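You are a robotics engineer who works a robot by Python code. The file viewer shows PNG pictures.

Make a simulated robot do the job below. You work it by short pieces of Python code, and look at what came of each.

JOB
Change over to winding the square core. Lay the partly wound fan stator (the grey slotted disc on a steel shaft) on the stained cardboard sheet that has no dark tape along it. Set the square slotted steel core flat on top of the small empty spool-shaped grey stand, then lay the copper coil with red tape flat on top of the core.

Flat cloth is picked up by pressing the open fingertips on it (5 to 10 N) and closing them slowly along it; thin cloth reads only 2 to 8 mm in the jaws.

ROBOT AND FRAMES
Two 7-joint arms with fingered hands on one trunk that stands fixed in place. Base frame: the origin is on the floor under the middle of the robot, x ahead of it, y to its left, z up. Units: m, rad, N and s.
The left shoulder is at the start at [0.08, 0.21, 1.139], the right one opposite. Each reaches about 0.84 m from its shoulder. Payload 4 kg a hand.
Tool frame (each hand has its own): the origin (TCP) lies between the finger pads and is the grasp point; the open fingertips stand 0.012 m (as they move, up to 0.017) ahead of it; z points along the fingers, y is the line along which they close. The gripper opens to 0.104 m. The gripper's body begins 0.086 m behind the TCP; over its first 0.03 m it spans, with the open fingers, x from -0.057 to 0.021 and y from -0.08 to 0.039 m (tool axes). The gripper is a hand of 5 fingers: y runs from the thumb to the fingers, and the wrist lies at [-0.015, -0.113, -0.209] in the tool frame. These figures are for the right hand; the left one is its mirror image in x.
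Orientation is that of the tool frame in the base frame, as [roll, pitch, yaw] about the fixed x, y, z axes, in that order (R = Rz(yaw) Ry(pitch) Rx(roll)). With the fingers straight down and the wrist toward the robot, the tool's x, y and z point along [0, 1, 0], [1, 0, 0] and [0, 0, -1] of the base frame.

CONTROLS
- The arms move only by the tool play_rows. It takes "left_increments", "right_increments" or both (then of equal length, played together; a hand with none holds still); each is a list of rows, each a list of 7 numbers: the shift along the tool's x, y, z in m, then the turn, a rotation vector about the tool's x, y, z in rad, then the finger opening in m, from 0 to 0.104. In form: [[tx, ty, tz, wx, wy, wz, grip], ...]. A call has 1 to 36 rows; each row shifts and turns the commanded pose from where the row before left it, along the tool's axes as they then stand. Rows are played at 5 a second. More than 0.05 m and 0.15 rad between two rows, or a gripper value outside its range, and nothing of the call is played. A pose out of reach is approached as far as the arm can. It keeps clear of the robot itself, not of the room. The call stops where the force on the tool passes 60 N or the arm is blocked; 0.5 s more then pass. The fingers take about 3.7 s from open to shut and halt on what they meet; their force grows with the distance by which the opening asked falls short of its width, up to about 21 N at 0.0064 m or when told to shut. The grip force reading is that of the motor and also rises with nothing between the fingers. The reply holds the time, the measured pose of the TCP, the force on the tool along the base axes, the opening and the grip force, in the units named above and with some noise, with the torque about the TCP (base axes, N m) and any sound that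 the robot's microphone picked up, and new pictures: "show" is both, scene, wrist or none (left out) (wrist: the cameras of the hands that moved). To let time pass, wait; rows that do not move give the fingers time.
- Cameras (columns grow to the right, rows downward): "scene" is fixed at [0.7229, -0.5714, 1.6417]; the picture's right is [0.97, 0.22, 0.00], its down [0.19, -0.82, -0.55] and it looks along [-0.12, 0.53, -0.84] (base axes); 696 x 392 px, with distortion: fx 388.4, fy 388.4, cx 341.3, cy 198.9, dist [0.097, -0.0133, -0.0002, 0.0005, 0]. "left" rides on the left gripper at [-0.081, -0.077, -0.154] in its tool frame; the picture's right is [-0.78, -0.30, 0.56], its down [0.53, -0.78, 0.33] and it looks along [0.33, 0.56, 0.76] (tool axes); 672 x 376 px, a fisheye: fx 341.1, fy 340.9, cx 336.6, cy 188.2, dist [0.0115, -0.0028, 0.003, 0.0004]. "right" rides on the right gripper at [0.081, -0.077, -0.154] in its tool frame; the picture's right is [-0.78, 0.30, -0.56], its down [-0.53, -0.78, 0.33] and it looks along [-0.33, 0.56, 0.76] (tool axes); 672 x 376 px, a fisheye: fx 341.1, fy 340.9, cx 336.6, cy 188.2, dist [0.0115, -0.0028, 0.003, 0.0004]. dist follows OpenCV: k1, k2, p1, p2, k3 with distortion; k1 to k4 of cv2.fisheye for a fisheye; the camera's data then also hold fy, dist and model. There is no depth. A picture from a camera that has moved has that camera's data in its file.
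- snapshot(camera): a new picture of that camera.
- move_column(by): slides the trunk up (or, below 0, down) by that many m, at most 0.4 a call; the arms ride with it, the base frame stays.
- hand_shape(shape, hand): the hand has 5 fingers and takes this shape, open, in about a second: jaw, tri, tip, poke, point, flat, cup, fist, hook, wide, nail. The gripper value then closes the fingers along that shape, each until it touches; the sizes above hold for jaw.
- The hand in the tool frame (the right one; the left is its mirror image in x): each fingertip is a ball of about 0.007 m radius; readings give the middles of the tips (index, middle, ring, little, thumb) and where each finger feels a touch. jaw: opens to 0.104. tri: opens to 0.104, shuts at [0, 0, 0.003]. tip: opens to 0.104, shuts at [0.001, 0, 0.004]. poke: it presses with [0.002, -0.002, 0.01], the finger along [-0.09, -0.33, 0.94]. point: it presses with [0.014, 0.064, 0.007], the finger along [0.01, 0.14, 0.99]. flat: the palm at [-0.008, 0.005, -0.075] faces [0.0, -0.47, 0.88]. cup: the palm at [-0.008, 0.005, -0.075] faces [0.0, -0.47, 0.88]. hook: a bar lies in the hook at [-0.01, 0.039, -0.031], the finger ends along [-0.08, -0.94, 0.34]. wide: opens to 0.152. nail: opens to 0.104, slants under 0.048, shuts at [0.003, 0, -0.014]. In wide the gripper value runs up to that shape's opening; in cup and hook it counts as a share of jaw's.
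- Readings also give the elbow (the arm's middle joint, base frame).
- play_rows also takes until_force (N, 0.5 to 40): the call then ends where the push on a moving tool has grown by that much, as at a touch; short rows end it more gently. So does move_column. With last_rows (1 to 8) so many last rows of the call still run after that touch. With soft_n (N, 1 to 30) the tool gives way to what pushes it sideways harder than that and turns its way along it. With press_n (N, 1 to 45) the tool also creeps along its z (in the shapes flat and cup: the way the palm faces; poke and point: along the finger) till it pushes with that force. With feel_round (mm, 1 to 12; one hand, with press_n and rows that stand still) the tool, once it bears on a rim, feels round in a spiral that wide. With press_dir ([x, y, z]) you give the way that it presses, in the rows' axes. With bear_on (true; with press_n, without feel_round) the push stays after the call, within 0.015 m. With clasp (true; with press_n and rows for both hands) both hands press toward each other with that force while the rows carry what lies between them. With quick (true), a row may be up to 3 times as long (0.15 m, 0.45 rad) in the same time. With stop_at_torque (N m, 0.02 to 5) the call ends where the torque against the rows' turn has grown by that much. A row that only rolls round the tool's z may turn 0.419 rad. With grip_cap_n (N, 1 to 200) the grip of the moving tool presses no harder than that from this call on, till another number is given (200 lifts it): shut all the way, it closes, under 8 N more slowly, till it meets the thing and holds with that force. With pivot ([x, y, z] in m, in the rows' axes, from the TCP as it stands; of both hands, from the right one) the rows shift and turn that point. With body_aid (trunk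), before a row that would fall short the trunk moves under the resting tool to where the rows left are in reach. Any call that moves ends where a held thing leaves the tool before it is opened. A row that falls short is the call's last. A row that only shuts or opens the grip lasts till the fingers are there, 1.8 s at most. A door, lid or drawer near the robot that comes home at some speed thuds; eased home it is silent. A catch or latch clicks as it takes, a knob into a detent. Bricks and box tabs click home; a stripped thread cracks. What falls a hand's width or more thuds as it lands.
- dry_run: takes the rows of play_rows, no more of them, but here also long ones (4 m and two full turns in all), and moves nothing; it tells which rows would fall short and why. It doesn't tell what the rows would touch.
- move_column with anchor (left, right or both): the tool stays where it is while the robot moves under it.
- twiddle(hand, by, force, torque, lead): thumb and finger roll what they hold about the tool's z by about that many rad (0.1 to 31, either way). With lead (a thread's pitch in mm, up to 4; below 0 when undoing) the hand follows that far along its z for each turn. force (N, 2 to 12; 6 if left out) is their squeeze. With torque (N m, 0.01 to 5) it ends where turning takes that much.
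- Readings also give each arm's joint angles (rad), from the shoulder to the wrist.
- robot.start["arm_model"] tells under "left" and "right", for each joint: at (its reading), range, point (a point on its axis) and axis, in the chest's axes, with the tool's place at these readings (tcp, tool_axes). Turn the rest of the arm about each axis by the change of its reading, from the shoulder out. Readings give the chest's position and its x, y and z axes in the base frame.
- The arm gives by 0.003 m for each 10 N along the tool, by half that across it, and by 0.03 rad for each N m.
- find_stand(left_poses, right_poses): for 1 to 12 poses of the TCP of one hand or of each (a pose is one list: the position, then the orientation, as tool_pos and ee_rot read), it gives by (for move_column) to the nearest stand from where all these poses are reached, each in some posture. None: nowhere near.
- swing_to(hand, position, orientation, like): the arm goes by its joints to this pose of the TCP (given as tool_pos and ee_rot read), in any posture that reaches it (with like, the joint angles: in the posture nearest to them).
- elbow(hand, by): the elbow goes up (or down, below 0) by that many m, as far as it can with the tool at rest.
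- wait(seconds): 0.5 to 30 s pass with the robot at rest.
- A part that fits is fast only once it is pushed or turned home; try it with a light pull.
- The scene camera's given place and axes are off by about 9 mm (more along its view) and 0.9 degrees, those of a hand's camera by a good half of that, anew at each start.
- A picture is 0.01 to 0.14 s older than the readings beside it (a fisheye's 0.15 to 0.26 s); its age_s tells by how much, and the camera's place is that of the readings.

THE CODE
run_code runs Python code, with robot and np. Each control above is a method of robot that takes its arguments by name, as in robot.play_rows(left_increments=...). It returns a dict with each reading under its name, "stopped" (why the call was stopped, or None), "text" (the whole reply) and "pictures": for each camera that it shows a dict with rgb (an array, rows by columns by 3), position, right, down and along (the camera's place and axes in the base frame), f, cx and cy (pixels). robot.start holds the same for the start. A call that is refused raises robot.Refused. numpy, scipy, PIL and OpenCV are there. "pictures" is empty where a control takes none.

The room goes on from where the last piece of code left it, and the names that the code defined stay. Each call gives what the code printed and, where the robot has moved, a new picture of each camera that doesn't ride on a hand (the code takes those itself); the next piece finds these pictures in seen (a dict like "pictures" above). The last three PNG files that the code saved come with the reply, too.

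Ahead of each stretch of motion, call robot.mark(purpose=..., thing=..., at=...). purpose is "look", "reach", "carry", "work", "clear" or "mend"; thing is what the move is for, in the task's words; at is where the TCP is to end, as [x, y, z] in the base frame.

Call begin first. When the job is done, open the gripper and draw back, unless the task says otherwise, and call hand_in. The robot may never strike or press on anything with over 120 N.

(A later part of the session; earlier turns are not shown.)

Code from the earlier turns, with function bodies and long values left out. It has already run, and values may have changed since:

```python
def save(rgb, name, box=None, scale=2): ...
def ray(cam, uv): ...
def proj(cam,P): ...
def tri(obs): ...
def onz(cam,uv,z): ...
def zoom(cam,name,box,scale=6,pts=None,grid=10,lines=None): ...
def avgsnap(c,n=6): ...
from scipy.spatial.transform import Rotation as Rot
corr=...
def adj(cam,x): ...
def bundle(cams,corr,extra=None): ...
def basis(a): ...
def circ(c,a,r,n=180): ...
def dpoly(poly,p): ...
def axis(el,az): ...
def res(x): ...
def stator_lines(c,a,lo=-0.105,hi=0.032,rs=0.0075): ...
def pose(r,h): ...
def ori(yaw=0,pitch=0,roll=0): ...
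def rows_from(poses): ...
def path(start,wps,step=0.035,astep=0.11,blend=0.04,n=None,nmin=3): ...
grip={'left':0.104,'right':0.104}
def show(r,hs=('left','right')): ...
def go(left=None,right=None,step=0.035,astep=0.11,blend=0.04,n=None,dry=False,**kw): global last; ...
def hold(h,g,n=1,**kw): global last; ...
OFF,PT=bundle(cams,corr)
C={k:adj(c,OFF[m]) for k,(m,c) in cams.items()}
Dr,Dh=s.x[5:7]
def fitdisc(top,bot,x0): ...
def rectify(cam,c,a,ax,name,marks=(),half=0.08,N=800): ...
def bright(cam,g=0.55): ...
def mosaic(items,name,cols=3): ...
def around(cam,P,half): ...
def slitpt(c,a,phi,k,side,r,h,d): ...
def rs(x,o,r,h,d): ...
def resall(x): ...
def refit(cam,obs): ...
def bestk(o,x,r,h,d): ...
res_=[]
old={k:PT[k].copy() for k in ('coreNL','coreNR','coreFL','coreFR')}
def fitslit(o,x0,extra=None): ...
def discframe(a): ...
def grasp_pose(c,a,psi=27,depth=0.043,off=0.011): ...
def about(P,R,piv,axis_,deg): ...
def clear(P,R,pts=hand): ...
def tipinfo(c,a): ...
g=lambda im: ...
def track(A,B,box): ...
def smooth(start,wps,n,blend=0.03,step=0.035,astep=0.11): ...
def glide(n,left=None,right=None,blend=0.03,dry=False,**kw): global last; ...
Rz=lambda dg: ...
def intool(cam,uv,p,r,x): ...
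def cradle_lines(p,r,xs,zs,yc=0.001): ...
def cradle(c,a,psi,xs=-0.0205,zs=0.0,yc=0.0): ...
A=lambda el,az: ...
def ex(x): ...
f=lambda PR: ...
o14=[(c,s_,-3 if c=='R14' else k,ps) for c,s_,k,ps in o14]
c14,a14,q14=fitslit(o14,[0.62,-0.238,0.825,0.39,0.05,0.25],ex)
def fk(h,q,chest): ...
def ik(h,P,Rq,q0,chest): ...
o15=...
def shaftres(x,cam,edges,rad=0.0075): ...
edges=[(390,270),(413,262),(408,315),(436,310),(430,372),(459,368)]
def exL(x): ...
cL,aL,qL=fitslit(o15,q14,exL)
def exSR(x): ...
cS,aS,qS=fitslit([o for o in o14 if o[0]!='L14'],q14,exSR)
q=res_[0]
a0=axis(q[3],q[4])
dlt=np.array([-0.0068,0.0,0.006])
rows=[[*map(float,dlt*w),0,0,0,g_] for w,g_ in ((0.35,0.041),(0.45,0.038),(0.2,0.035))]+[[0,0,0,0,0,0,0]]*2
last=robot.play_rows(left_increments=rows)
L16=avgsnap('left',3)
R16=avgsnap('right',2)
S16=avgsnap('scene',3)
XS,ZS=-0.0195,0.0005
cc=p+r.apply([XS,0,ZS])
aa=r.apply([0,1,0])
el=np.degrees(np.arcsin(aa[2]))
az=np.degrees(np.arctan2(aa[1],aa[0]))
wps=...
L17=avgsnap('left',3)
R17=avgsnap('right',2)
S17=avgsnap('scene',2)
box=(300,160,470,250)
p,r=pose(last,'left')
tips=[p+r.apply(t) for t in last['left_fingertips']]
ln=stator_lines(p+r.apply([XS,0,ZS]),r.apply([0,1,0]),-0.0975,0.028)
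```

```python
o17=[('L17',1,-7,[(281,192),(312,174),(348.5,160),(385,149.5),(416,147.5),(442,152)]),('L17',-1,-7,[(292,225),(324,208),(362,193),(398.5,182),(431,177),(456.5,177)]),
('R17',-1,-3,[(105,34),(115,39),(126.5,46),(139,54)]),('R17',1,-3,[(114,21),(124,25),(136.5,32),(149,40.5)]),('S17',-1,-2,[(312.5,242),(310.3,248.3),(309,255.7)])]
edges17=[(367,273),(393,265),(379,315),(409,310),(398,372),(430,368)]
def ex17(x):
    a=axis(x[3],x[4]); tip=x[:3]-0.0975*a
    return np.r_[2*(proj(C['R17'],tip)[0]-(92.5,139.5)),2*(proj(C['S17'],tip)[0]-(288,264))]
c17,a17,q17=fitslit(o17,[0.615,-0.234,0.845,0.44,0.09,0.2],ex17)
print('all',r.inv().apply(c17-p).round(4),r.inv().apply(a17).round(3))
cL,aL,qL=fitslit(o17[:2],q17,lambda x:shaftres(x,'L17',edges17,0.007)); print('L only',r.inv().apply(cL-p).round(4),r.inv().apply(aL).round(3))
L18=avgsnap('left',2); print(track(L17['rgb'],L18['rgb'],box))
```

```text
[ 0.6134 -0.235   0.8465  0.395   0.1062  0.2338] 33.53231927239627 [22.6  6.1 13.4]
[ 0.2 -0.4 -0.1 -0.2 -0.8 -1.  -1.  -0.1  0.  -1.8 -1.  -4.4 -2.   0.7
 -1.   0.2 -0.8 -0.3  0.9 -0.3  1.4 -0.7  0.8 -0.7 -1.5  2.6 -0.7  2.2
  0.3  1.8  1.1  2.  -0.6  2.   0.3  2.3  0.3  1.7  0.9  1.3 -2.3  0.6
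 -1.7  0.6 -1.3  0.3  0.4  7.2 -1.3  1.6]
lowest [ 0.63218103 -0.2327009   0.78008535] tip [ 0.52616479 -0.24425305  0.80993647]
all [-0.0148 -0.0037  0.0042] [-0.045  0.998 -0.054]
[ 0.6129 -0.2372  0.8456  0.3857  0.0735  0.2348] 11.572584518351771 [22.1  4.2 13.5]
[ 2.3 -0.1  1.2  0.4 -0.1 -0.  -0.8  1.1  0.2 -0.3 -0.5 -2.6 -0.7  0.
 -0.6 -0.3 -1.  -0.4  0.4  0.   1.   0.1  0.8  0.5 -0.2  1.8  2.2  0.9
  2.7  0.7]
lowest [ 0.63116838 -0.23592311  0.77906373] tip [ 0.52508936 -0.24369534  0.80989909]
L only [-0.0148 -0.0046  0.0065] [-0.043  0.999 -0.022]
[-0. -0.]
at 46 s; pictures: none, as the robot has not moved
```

```python
XS,ZS,YC=-0.0148,0.005,-0.004
cr=lambda c,t,az,psi:(*cradle(np.array(c,float),A(t,az),psi,XS,ZS,YC),0.0)
wps=[cr([0.614,-0.222,0.89],17,3.5,88),cr([0.616,-0.16,0.935],15,5,95),cr([0.622,0.05,0.937],15,10,95),cr([0.632,0.24,0.925],15,14,95),cr([0.637,0.272,0.885],16,15,91),cr([0.637,0.274,0.852],17,15,85)]
sp=smooth((*pose(last,'left'),0),wps,34,0.03)
hp=np.array([(0.058,0,-0.085),(0.055,-0.03,-0.10),(0.048,-0.06,-0.125),(0.05,0.02,-0.012),(0.045,-0.06,-0.14),(0.056,0.035,-0.05)])
for P_,R_,_ in sp[::3]+[sp[-1]]:
    w=P_+R_.apply([0.015,-0.113,-0.209]); print(P_.round(3),'wrist',w.round(3),'edge d %.3f'%np.hypot(max(0.523-w[0],0),w[2]-0.759),'hand low %.3f'%(P_+R_.apply(hp))[:,2].min(),clear(P_,R_)[:2])
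glide(34,left=wps,dry=True)
```

```text
[ 0.621 -0.227  0.835] wrist [ 0.49  -0.028  0.831] edge d 0.079 hand low 0.797 (np.float64(0.091), np.float64(0.075))
[ 0.621 -0.224  0.847] wrist [ 0.494 -0.023  0.833] edge d 0.079 hand low 0.804 (np.float64(0.086), np.float64(0.081))
[ 0.622 -0.21   0.877] wrist [ 0.502 -0.008  0.839] edge d 0.083 hand low 0.819 (np.float64(0.081), np.float64(0.102))
[ 0.623 -0.17   0.91 ] wrist [0.505 0.029 0.854] edge d 0.097 hand low 0.841 (np.float64(0.092), np.float64(0.14))
[ 0.625 -0.105  0.922] wrist [0.502 0.09  0.861] edge d 0.104 hand low 0.850 (np.float64(0.128), np.float64(0.203))
[ 0.627 -0.027  0.923] wrist [0.498 0.164 0.861] edge d 0.105 hand low 0.850 (np.float64(0.19), np.float64(0.282))
[0.629 0.056 0.923] wrist [0.494 0.242 0.862] edge d 0.106 hand low 0.851 (np.float64(0.262), np.float64(0.365))
[0.633 0.136 0.918] wrist [0.493 0.318 0.857] edge d 0.103 hand low 0.846 (np.float64(0.337), np.float64(0.446))
[0.637 0.208 0.914] wrist [0.492 0.386 0.852] edge d 0.099 hand low 0.841 (np.float64(0.405), np.float64(0.519))
[0.641 0.259 0.894] wrist [0.49  0.435 0.838] edge d 0.086 hand low 0.825 (np.float64(0.455), np.float64(0.572))
[0.643 0.279 0.861] wrist [0.487 0.454 0.819] edge d 0.070 hand low 0.800 (np.float64(0.475), np.float64(0.589))
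[0.643 0.282 0.841] wrist [0.484 0.456 0.81 ] edge d 0.064 hand low 0.788 (np.float64(0.479), np.float64(0.59))
[0.643 0.282 0.839] wrist [0.484 0.456 0.81 ] edge d 0.064 hand low 0.787 (np.float64(0.479), np.float64(0.59))
{'left_increments': (np.float64(0.028), np.float64(0.047))} every row is in reach
left fingertips at the last pose, as now bent (base frame): [[0.659, 0.282, 0.848], [0.665, 0.285, 0.832], [0.668, 0.291, 0.817], [0.669, 0.306, 0.803], [0.627, 0.274, 0.831]]
at 46 s; pictures: scene
```

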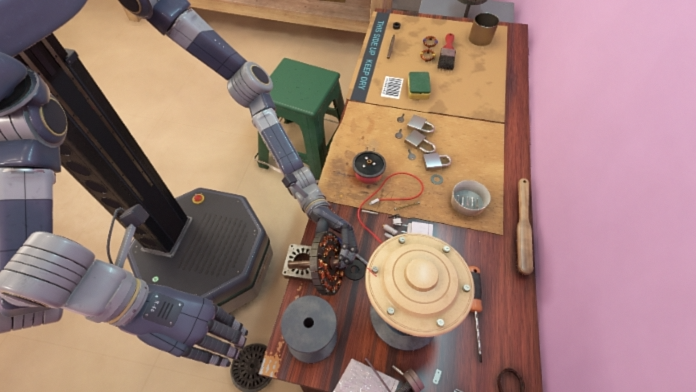

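```python
wps=[cr([0.614,-0.222,0.89],17,3.5,88),cr([0.616,-0.16,0.935],15,5,95),cr([0.622,0.05,0.937],15,11,95),cr([0.630,0.24,0.925],15,17,95),cr([0.634,0.272,0.885],16,18,91),cr([0.634,0.274,0.850],17,18,85)]
robot.mark(purpose='carry',thing='partly wound fan stator',at=wps[-1][0].tolist())
glide(34,left=wps)
L19=avgsnap('left',2); S19=avgsnap('scene',2)
C['S19']=adj(S19,OFF['scene']); C['L19']=adj(L19,OFF['left'])
print(track(L17['rgb'],L19['rgb'],box))
p,r=pose(last,'left')
ain=np.array([-0.044,0.998,-0.035]); cin=np.array([XS,YC,ZS])
cc=p+r.apply(cin); aa=r.apply(ain); l_,u_=discframe(aa); print('centre',cc,'lowest',cc-aa*Dh/2-u_*Dr,'tip',cc-0.0975*aa-0.007*u_)
ln=stator_lines(cc,aa,-0.0975,0.028)
zoom(C['S19'],'a.png',(290,20,450,200),6,lines=ln)
save(L19['rgb'],'L1.png')
```

```text
t 53.6 stopped None
left_tool_pos: [0.6402, 0.2832, 0.8365]
left_ee_rot: [1.833, 1.263, 0.59]
left_force: [0.0, -0.1, -15.3]
left_wrist_torque: [0.1, -0.07, 0.01]
left_finger_gap: 0.02
left_gripper_force: 21.3
left_shape: jaw
left_fingertips: [[-0.0053, 0.0169, 0.0036], [0.0114, 0.0182, 0.0031], [0.0281, 0.0181, 0.0], [0.0429, 0.0182, -0.0119], [-0.0003, -0.0197, 0.003]]
left_touch: [[-0.0078, 0.016, 0.0026], [0.0112, 0.0127, 0.0044], [0.0303, 0.0146, 0.0], [0.0429, 0.0123, -0.0117], [0.0001, -0.013, 0.0032]]
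left_joint angles: [0.906, 0.962, -1.742, 0.583, 0.346, 1.042, 2.054]
left_elbow: [0.217, 0.4192, 0.9689]
left joints allow a turn about the tool's z of: [0.175, -0.873]
chest position: [0.0051, -0.0001, 1.1375]
[-3.44 -4.07]
centre [0.63449848 0.27481869 0.84904138] lowest [0.6490698  0.28011653 0.78174426] tip [0.55047189 0.24426833 0.8096215 ]
at 54 s; pictures: scene, a.png, L1.png
```

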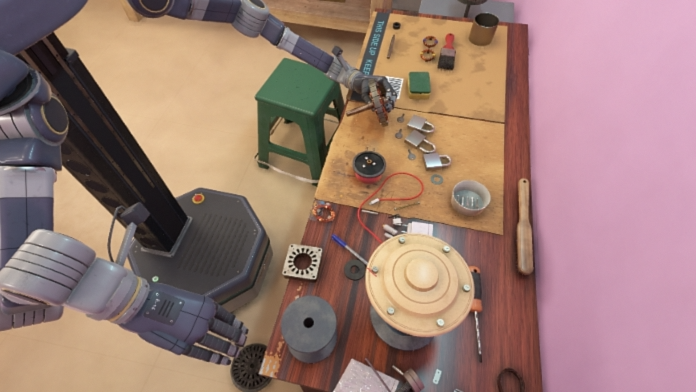

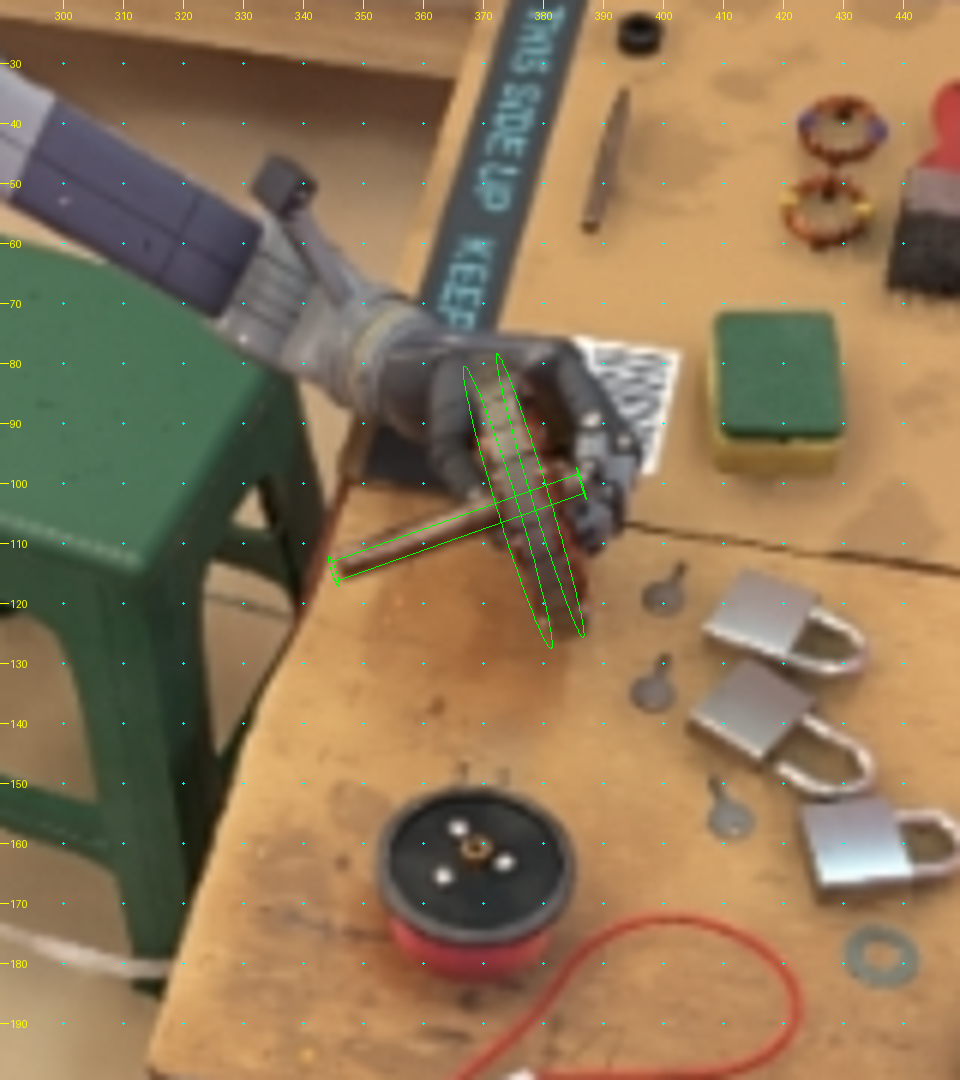

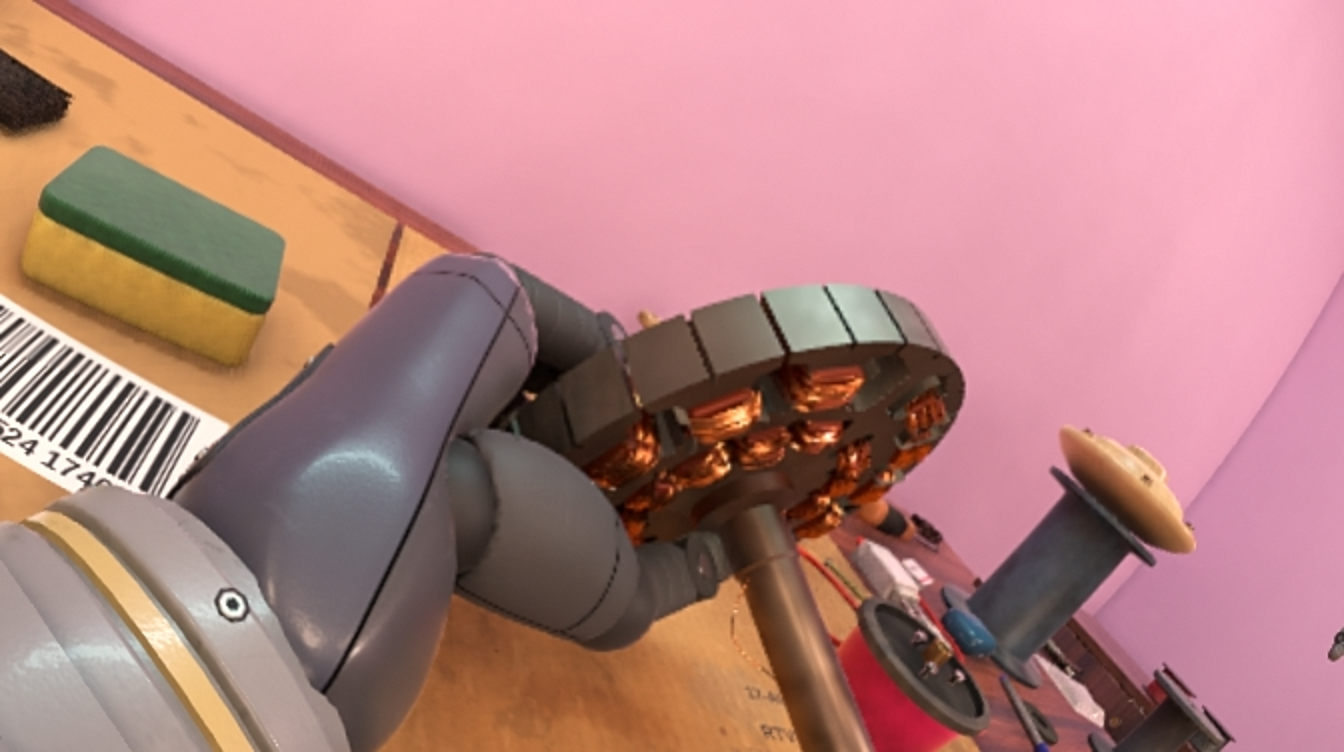

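```python
wps=[cr([0.637,0.272,0.830],21,18,77),cr([0.637,0.270,0.819],22,18,75)]
for P_,R_,_ in wps:
    w=P_+R_.apply([0.015,-0.113,-0.209]); print(P_.round(3),'wrist',w.round(3),'hand low %.3f'%(P_+R_.apply(hp))[:,2].min())
robot.mark(purpose='carry',thing='partly wound fan stator',at=wps[-1][0].tolist())
glide(8,left=wps,blend=0.004,until_force=8)
L20=avgsnap('left',2); S20=avgsnap('scene',2); C['S20']=adj(S20,OFF['scene'])
print(track(L19['rgb'],L20['rgb'],box))
p,r=pose(last,'left')
cc=p+r.apply(cin); aa=r.apply(ain); l_,u_=discframe(aa); print('centre',cc,'tilt',np.degrees(np.arcsin(aa[2])),'lowest',cc-aa*Dh/2-u_*Dr,'tip',cc-0.0975*aa-0.007*u_)
zoom(C['S20'],'a.png',(290,20,450,200),6,lines=stator_lines(cc,aa,-0.0975,0.028))
save(L20['rgb'],'L1.png')
```

```text
[0.643 0.282 0.819] wrist [0.467 0.443 0.809] hand low 0.779
[0.642 0.281 0.808] wrist [0.465 0.44  0.803] hand low 0.772
t 55.8 stopped stopped in row 8 (left hand): the force on the tool changed by as much as was asked; the commanded pose now lies on the row's line, as far along as the tool got
left_tool_pos: [0.6437, 0.28, 0.8143]
left_ee_rot: [2.126, 1.11, 0.92]
left_force: [0.3, -0.7, -10.9]
left_wrist_torque: [0.09, -0.2, -0.06]
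left_finger_gap: 0.0198
left_gripper_force: 20.8
left_shape: jaw
left_fingertips: [[-0.0059, 0.0175, 0.0043], [0.0122, 0.018, 0.0041], [0.0281, 0.0181, 0.0], [0.0419, 0.0175, -0.0127], [-0.0003, -0.0197, 0.003]]
left_touch: [[-0.0079, 0.015, 0.0031], [0.0118, 0.013, 0.0044], [0.0293, 0.0136, 0.0011], [0.0421, 0.0126, -0.0129], [-0.0008, -0.0148, 0.0035]]
left_joint angles: [0.948, 0.955, -1.747, 0.658, 0.309, 0.918, 1.876]
left_elbow: [0.2072, 0.4227, 0.9686]
left joints allow a turn about the tool's z of: [0.349, -1.047]
chest position: [0.0047, 0.0001, 1.1399]
stopped in row 8 (left hand): the force on the tool changed by as much as was asked; the commanded pose now lies on the row's line, as far along as the tool got
[4.03 1.37]
centre [0.63814144 0.26916691 0.82487292] tilt 25.133503782646752 lowest [0.65872787 0.27643579 0.75935377] tip [0.55775346 0.24078268 0.77712402]
at 56 s; pictures: scene, a.png, L1.png
```

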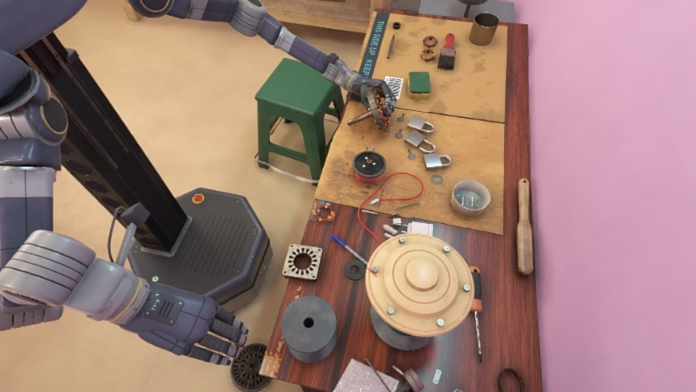

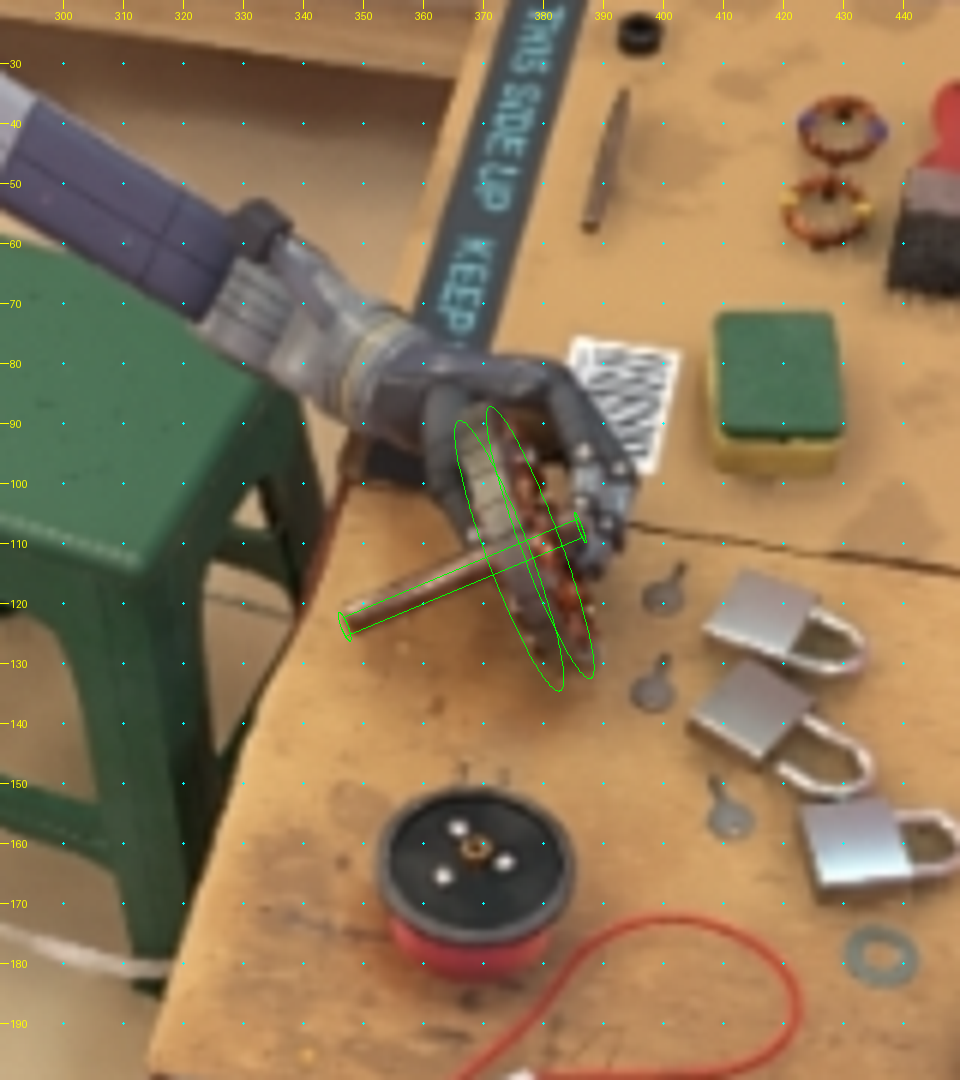

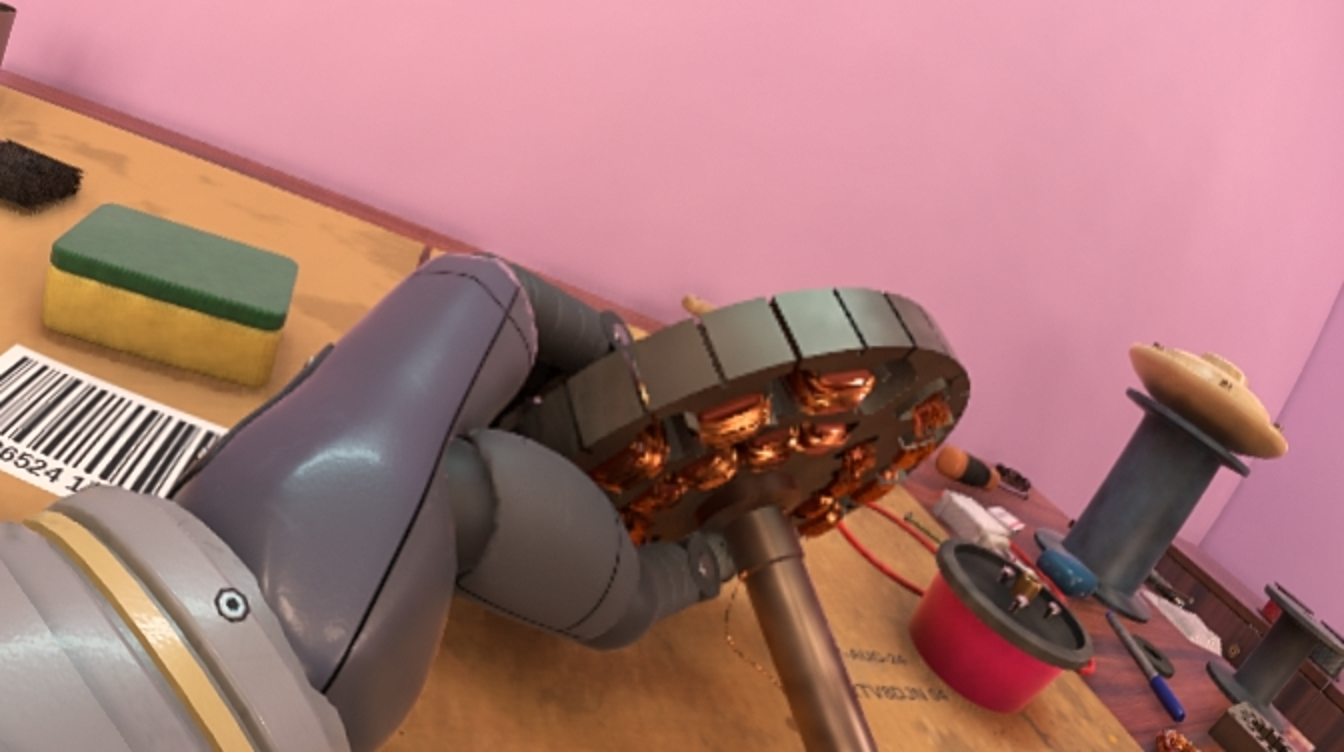

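```python
p,r=pose(last,'left'); pv=cc-aa*Dh/2-u_*Dr; an=aa/np.linalg.norm(aa); wps=[]
for f_,dz in ((0.5,-0.0015),(1,-0.0035)):
    Qr=Rot.from_rotvec(an*np.radians(5*f_))          # rolls a little toward the pot, lifting the wrist
    P_=cc+Qr.apply(p-cc); R_=Qr*r
    P_,R_=about(P_,R_,pv,-l_,10.0*f_)
    wps.append((P_-l_*Dr*np.radians(5*f_)+[0,0,dz],R_,0.0))
P_,R_,_=wps[-1]; w=P_+R_.apply([0.015,-0.113,-0.209]); low=(P_+R_.apply(hp))[:,2].min()
print(P_.round(3),'wrist',w.round(3),'hand low',low,'tool z',r.apply([0,0,1]).round(2),R_.apply([0,0,1]).round(2))
assert low>0.764 and w[2]>0.79
robot.mark(purpose='carry',thing='partly wound fan stator',at=P_.tolist())
glide(6,left=wps,blend=0.003)
L21=avgsnap('left',2); S21=avgsnap('scene',3); C['S21']=adj(S21,OFF['scene'])
print(track(L20['rgb'],L21['rgb'],box))
p,r=pose(last,'left')
cc=p+r.apply(cin); aa=r.apply(ain); l_,u_=discframe(aa); print('centre',cc,'tilt',np.degrees(np.arcsin(aa[2])),'lowest',cc-aa*Dh/2-u_*Dr,'tip',cc-0.0975*aa-0.007*u_)
zoom(C['S21'],'a.png',(310,50,430,170),8,lines=stator_lines(cc,aa,-0.0975,0.028))
save(L21['rgb'],'L1.png')
```

```text
[0.636 0.272 0.808] wrist [0.454 0.425 0.796] hand low 0.7740571724976513 tool z [ 0.39 -0.89 -0.23] [ 0.46 -0.84 -0.29]
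t 57.4 stopped None
left_tool_pos: [0.6362, 0.2737, 0.812]
left_ee_rot: [2.065, 0.922, 0.915]
left_force: [2.0, 0.5, -5.5]
left_wrist_torque: [0.15, -0.12, -0.01]
left_finger_gap: 0.02
left_gripper_force: 21.5
left_shape: jaw
left_fingertips: [[-0.0058, 0.0183, 0.004], [0.0117, 0.0188, 0.0039], [0.0289, 0.0184, 0.0011], [0.0419, 0.0175, -0.0127], [-0.0008, -0.0177, 0.0025]]
left_touch: [[-0.0079, 0.0157, 0.0024], [0.0117, 0.0135, 0.0044], [0.029, 0.0137, 0.0007], [0.041, 0.0137, -0.0125], [-0.001, -0.0133, 0.0033]]
left_joint angles: [0.997, 0.892, -1.691, 0.73, 0.281, 0.89, 1.634]
left_elbow: [0.1894, 0.4172, 0.9508]
left joints allow a turn about the tool's z of: [0.349, -1.396]
chest position: [0.0042, -0.0001, 1.14]
[-1.31 -3.43]
centre [0.62986845 0.2613637  0.82023207] tilt 35.16667156708221 lowest [0.66086466 0.27241602 0.75951391] tip [0.55863679 0.23596461 0.75835273]
at 57 s; pictures: scene, a.png, L1.png
```

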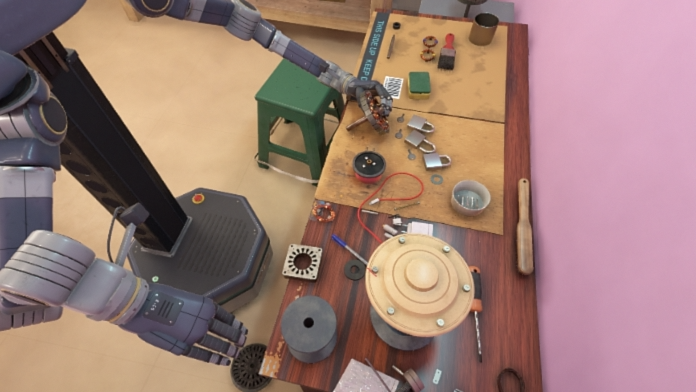

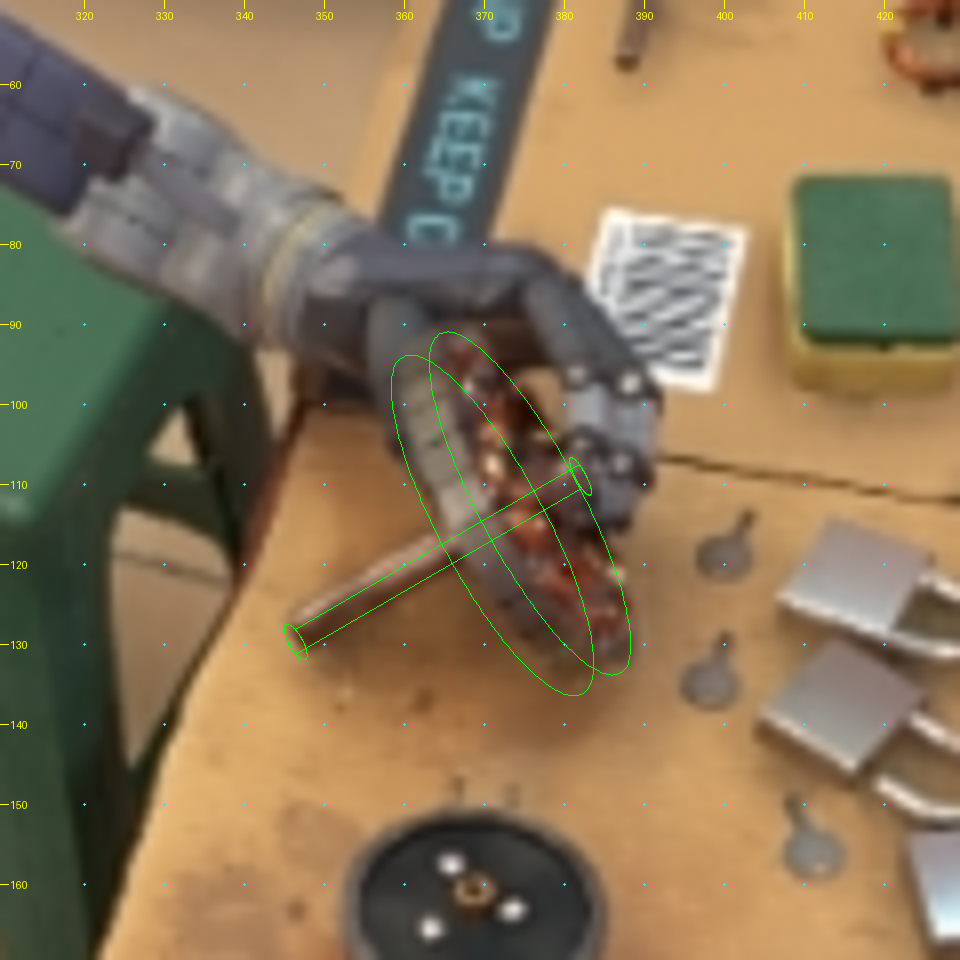

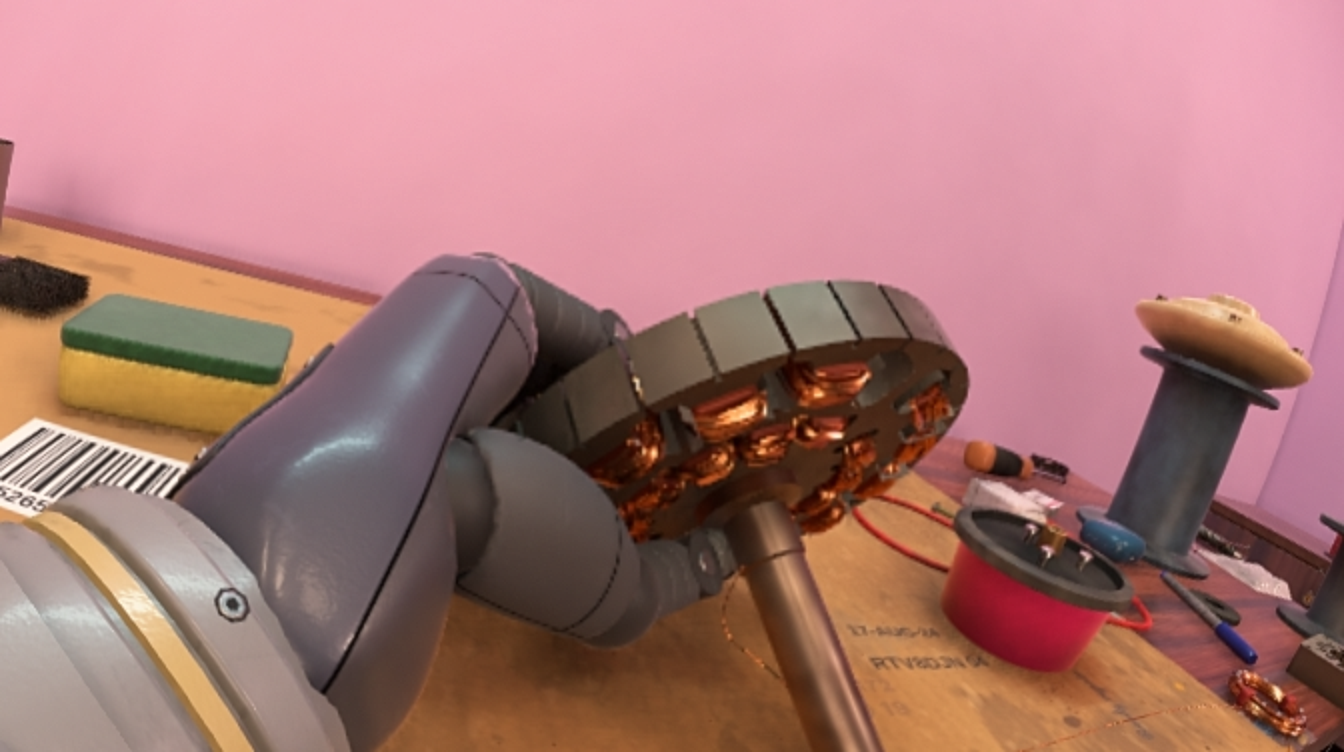

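```python
p,r=pose(last,'left')
robot.mark(purpose='clear',thing='partly wound fan stator',at=(p+r.apply([0.006,0,0])).tolist())
last=robot.play_rows(left_increments=[[0.0025,0,0,0,0,0,0.0],[0.0015,0,0,0,0,0,0.026],[0.001,0,0,0,0,0,0.032],[0.0007,0,-0.0005,0,0,0,0.038],[0.0003,0,-0.001,0,0,0,0.046]]); grip['left']=0.046; show(last,('left',))
L22=avgsnap('left',1); S22=avgsnap('scene',2); L23=avgsnap('left',1)
print(track(L22['rgb'],L23['rgb'],box))
C['S22']=adj(S22,OFF['scene'])
zoom(C['S22'],'a.png',(310,50,430,170),8,lines=stator_lines(cc,aa,-0.0975,0.028))
save(L23['rgb'],'L1.png')
```

```text
t 59.8 stopped None
left_tool_pos: [0.6387, 0.2775, 0.8055]
left_ee_rot: [2.065, 0.923, 0.91]
left_force: [-0.3, -1.0, -0.9]
left_wrist_torque: [-0.02, -0.02, 0.01]
left_finger_gap: 0.0446
left_gripper_force: 0.0
left_shape: jaw
left_fingertips: [[-0.0059, 0.0296, 0.0038], [0.0113, 0.0292, 0.0038], [0.0282, 0.0301, -0.0004], [0.0426, 0.0325, -0.0125], [0.0009, -0.0307, 0.0041]]
left_joint angles: [0.96, 0.888, -1.679, 0.663, 0.284, 0.929, 1.639]
left_elbow: [0.2, 0.41, 0.9524]
left joints allow a turn about the tool's z of: [0.349, -1.396]
chest position: [0.0024, -0.0008, 1.1389]
[0.   0.01]
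at 60 s; pictures: scene, a.png, L1.png
```

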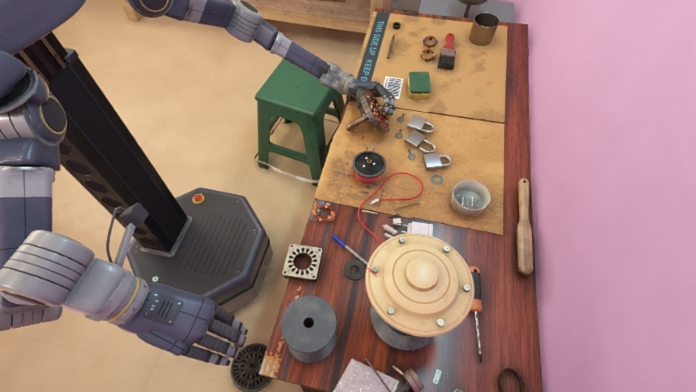

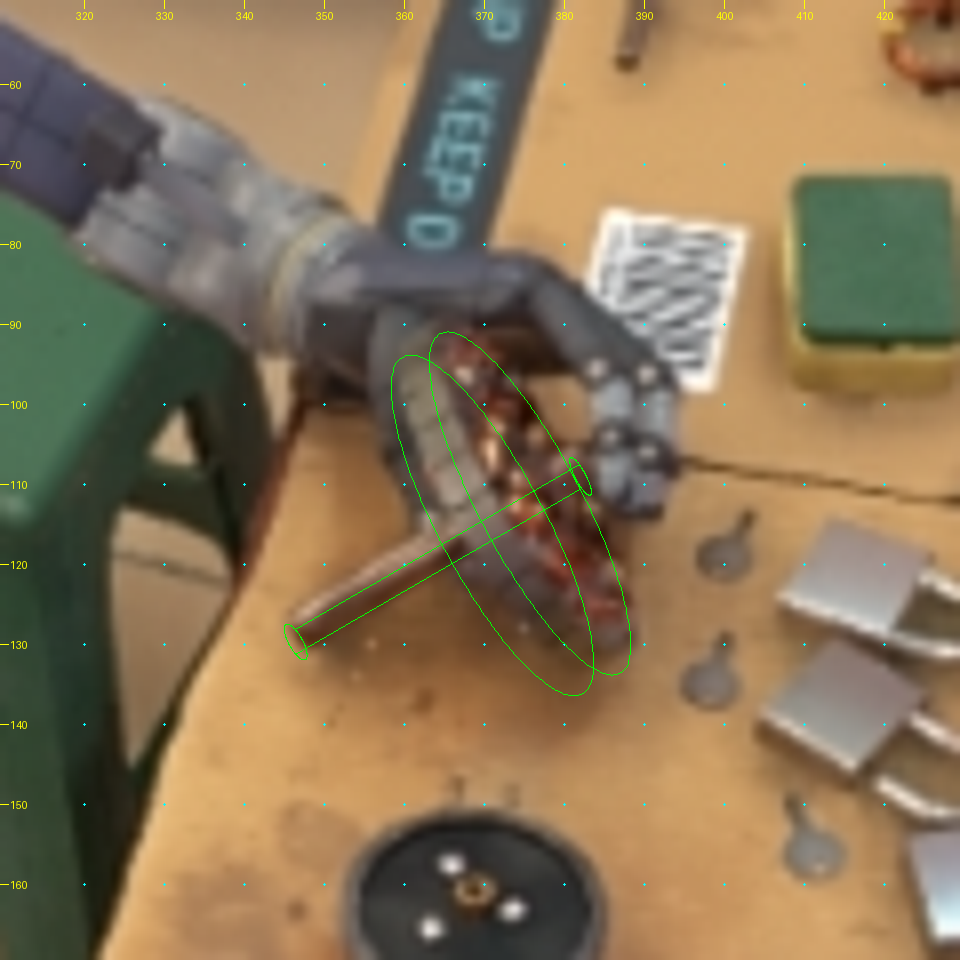

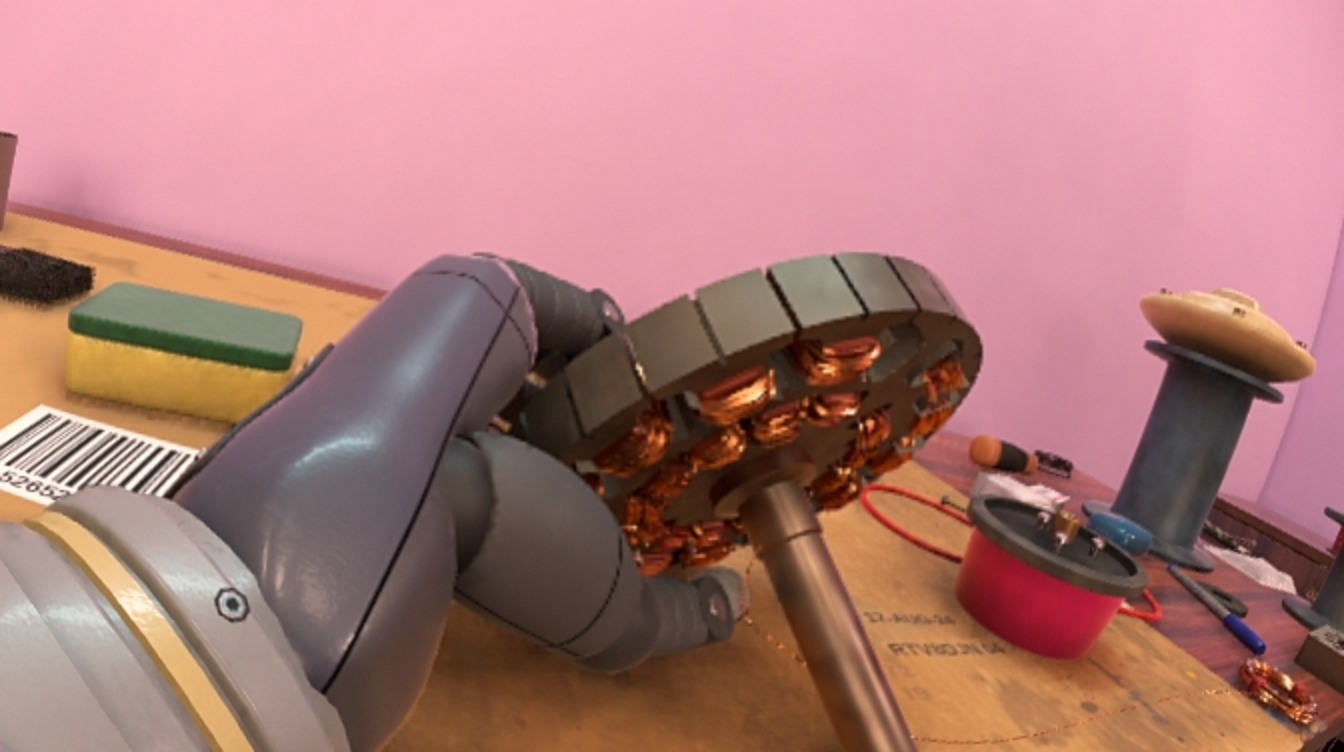

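```python
R23=avgsnap('right',4); L23=avgsnap('left',4); S23=avgsnap('scene',4)
C['R23']=dict(C['R1'],rgb=R23['rgb']); C['L23']=adj(L23,OFF['left']); C['S23']=adj(S23,OFF['scene'])
zoom(C['R23'],'a.png',(0,0,180,180),6,pts=[PT[k] for k in old])
zoom(C['L23'],'b.png',(440,270,672,376),6)
zoom(C['S23'],'c.png',(275,110,395,285),6,pts=[PT[k] for k in old],grid=None)
```

```text
at 60 s; pictures: a.png, b.png, c.png
```

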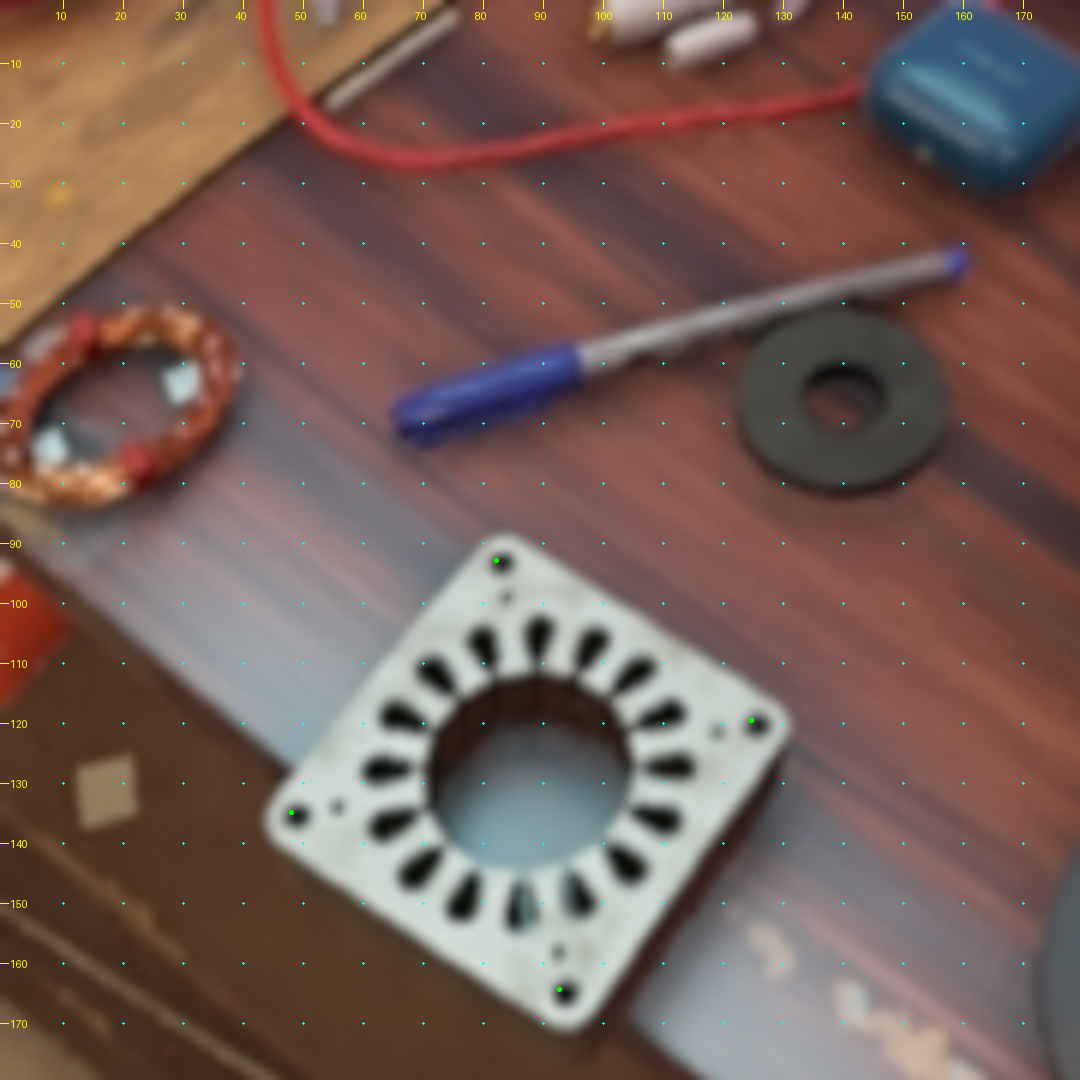

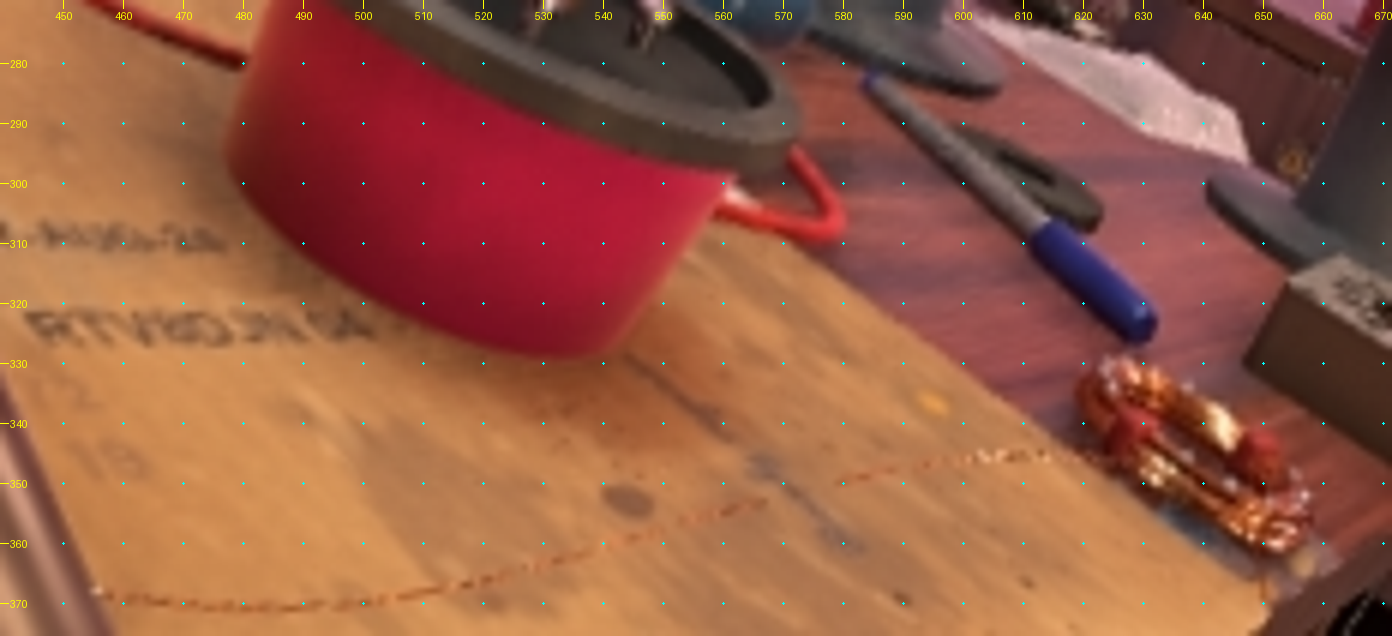

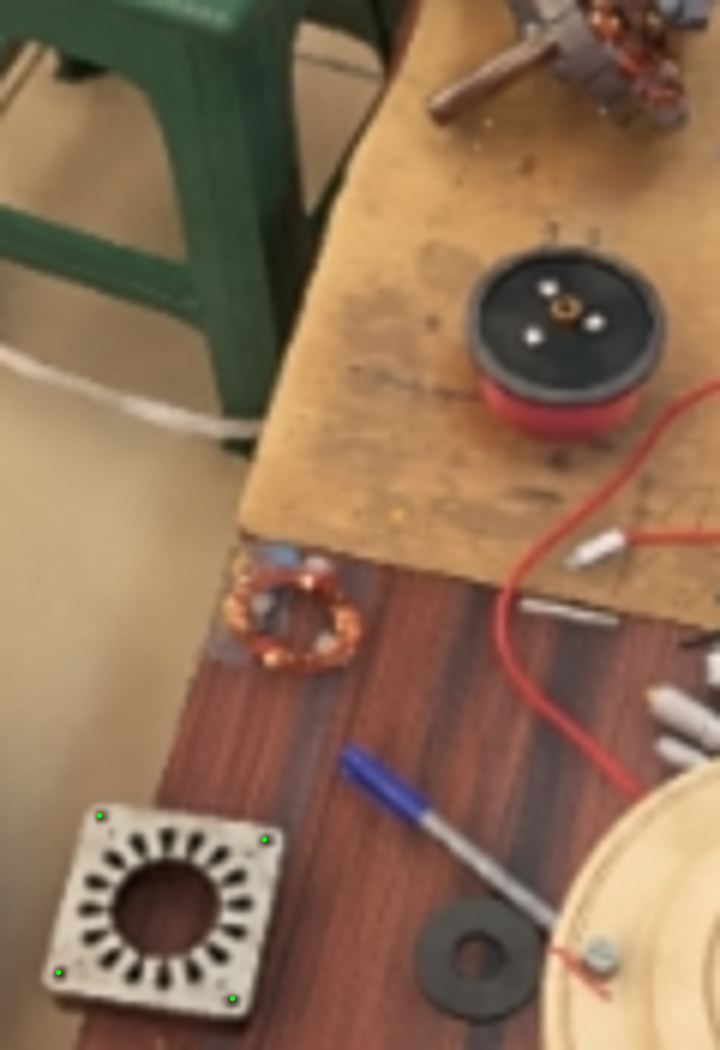

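```python
for k,uv in (('coreNL',(48.8,135.3)),('coreNR',(93.5,164.8)),('coreFL',(83,93)),('coreFR',(125.5,120))):
    PT[k]=old[k]+onz(C['R1'],uv,.7777)-onz(C['R1'],corr[k]['R1'],.7777)
corec=np.mean([PT[k] for k in old],0); v=PT['coreFL']+PT['coreFR']-PT['coreNL']-PT['coreNR']; cyaw=np.degrees(np.arctan2(v[1],v[0])); v/=np.linalg.norm(v)
print(corec,cyaw,'width',(onz(C['R1'],(107,101),.7777)-onz(C['R1'],(68,156),.7777))@v)
Rc=ori(cyaw,0); preC=np.array([corec[0],corec[1],0.825])+Rc.apply([0.001,0,0])
p,r=pose(last,'left')
Lw=[(p+r.apply([0,0,-0.035]),r,0.052),(p+r.apply([-0.012,0,-0.085]),r,0.06),(p+r.apply([-0.02,0,-0.10])+[-0.02,0,0.05],Rot.from_rotvec(an*np.radians(12))*r,0.07),(np.array([0.54,0.37,0.96]),Rot.from_rotvec(an*np.radians(30))*r,0.085)]
Rw=[(np.array([0.515,-0.28,0.935]),ori(cyaw*0.7,0),0.104),(preC+[0,0,0.045],Rc,0.104),(preC,Rc,0.104)]
glide(16,left=Lw,right=Rw,blend=0.02,dry=True)
robot.mark(purpose='reach',thing='square slotted steel core',at=preC.tolist())
glide(16,left=Lw,right=Rw,blend=0.02)
R24=avgsnap('right',4); L24=avgsnap('left',2); S24=avgsnap('scene',2)
C['R24']=adj(R24,OFF['right']); C['S24']=adj(S24,OFF['scene'])
p,r=pose(last,'right'); tips=[p+r.apply(t) for t in last['right_fingertips']]
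zoom(C['R24'],'a.png',(200,100,520,376),4,pts=[PT[k] for k in old]+[PT['standhole']]+tips)
save(L24['rgb'],'L1.png'); save(R24['rgb'],'R1.png')
```

```text
[ 0.54671277 -0.21428679  0.7777593 ] 3.9503101168292276 width 0.08528219606270959
{'left_increments': (np.float64(0.021), np.float64(0.078)), 'right_increments': (np.float64(0.031), np.float64(0.008))} every row is in reach
left fingertips at the last pose, as now bent (base frame): [[0.566, 0.369, 0.974], [0.568, 0.383, 0.965], [0.567, 0.399, 0.959], [0.564, 0.418, 0.96], [0.515, 0.362, 0.941]]
right fingertips at the last pose, as now bent (base frame): [[0.606, -0.205, 0.822], [0.608, -0.222, 0.821], [0.609, -0.239, 0.825], [0.608, -0.254, 0.844], [0.489, -0.219, 0.822]]
t 64.0 stopped None
left_tool_pos: [0.5391, 0.3698, 0.9595]
left_ee_rot: [2.494, 0.567, 1.44]
left_force: [0.1, 0.3, -0.3]
left_wrist_torque: [0.03, 0.0, -0.02]
left_finger_gap: 0.0862
left_gripper_force: 0.0
left_shape: jaw
left_fingertips: [[-0.0057, 0.0482, 0.0037], [0.0105, 0.049, 0.0038], [0.0283, 0.0499, -0.0004], [0.0431, 0.0517, -0.0159], [0.0006, -0.05, 0.003]]
left_joint angles: [1.621, 1.484, -1.874, 1.679, 0.148, 0.195, 1.831]
left_elbow: [0.0468, 0.5098, 1.1155]
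right_tool_pos: [0.5483, -0.2139, 0.8251]
right_ee_rot: [-3.141, 0.005, 1.631]
right_force: [-0.4, 0.8, 0.4]
right_wrist_torque: [0.01, 0.0, 0.02]
right_finger_gap: 0.1038
right_gripper_force: 0.1
right_shape: jaw
right_fingertips: [[0.0062, 0.0572, 0.0029], [-0.011, 0.0593, 0.0043], [-0.0279, 0.0593, -0.0005], [-0.0432, 0.0574, -0.019], [-0.0003, -0.0596, 0.0011]]
right_joint angles: [0.822, 0.693, -1.063, 1.688, 0.435, -1.368, 0.333]
right_elbow: [0.1933, -0.3557, 0.8997]
left joints allow a turn about the tool's z of: [3.491, -0.698]
right joints allow a turn about the tool's z of: [1.396, -3.142]
chest position: [0.0013, 0.0017, 1.1373]
at 64 s; pictures: scene, a.png, L1.png, R1.png
```

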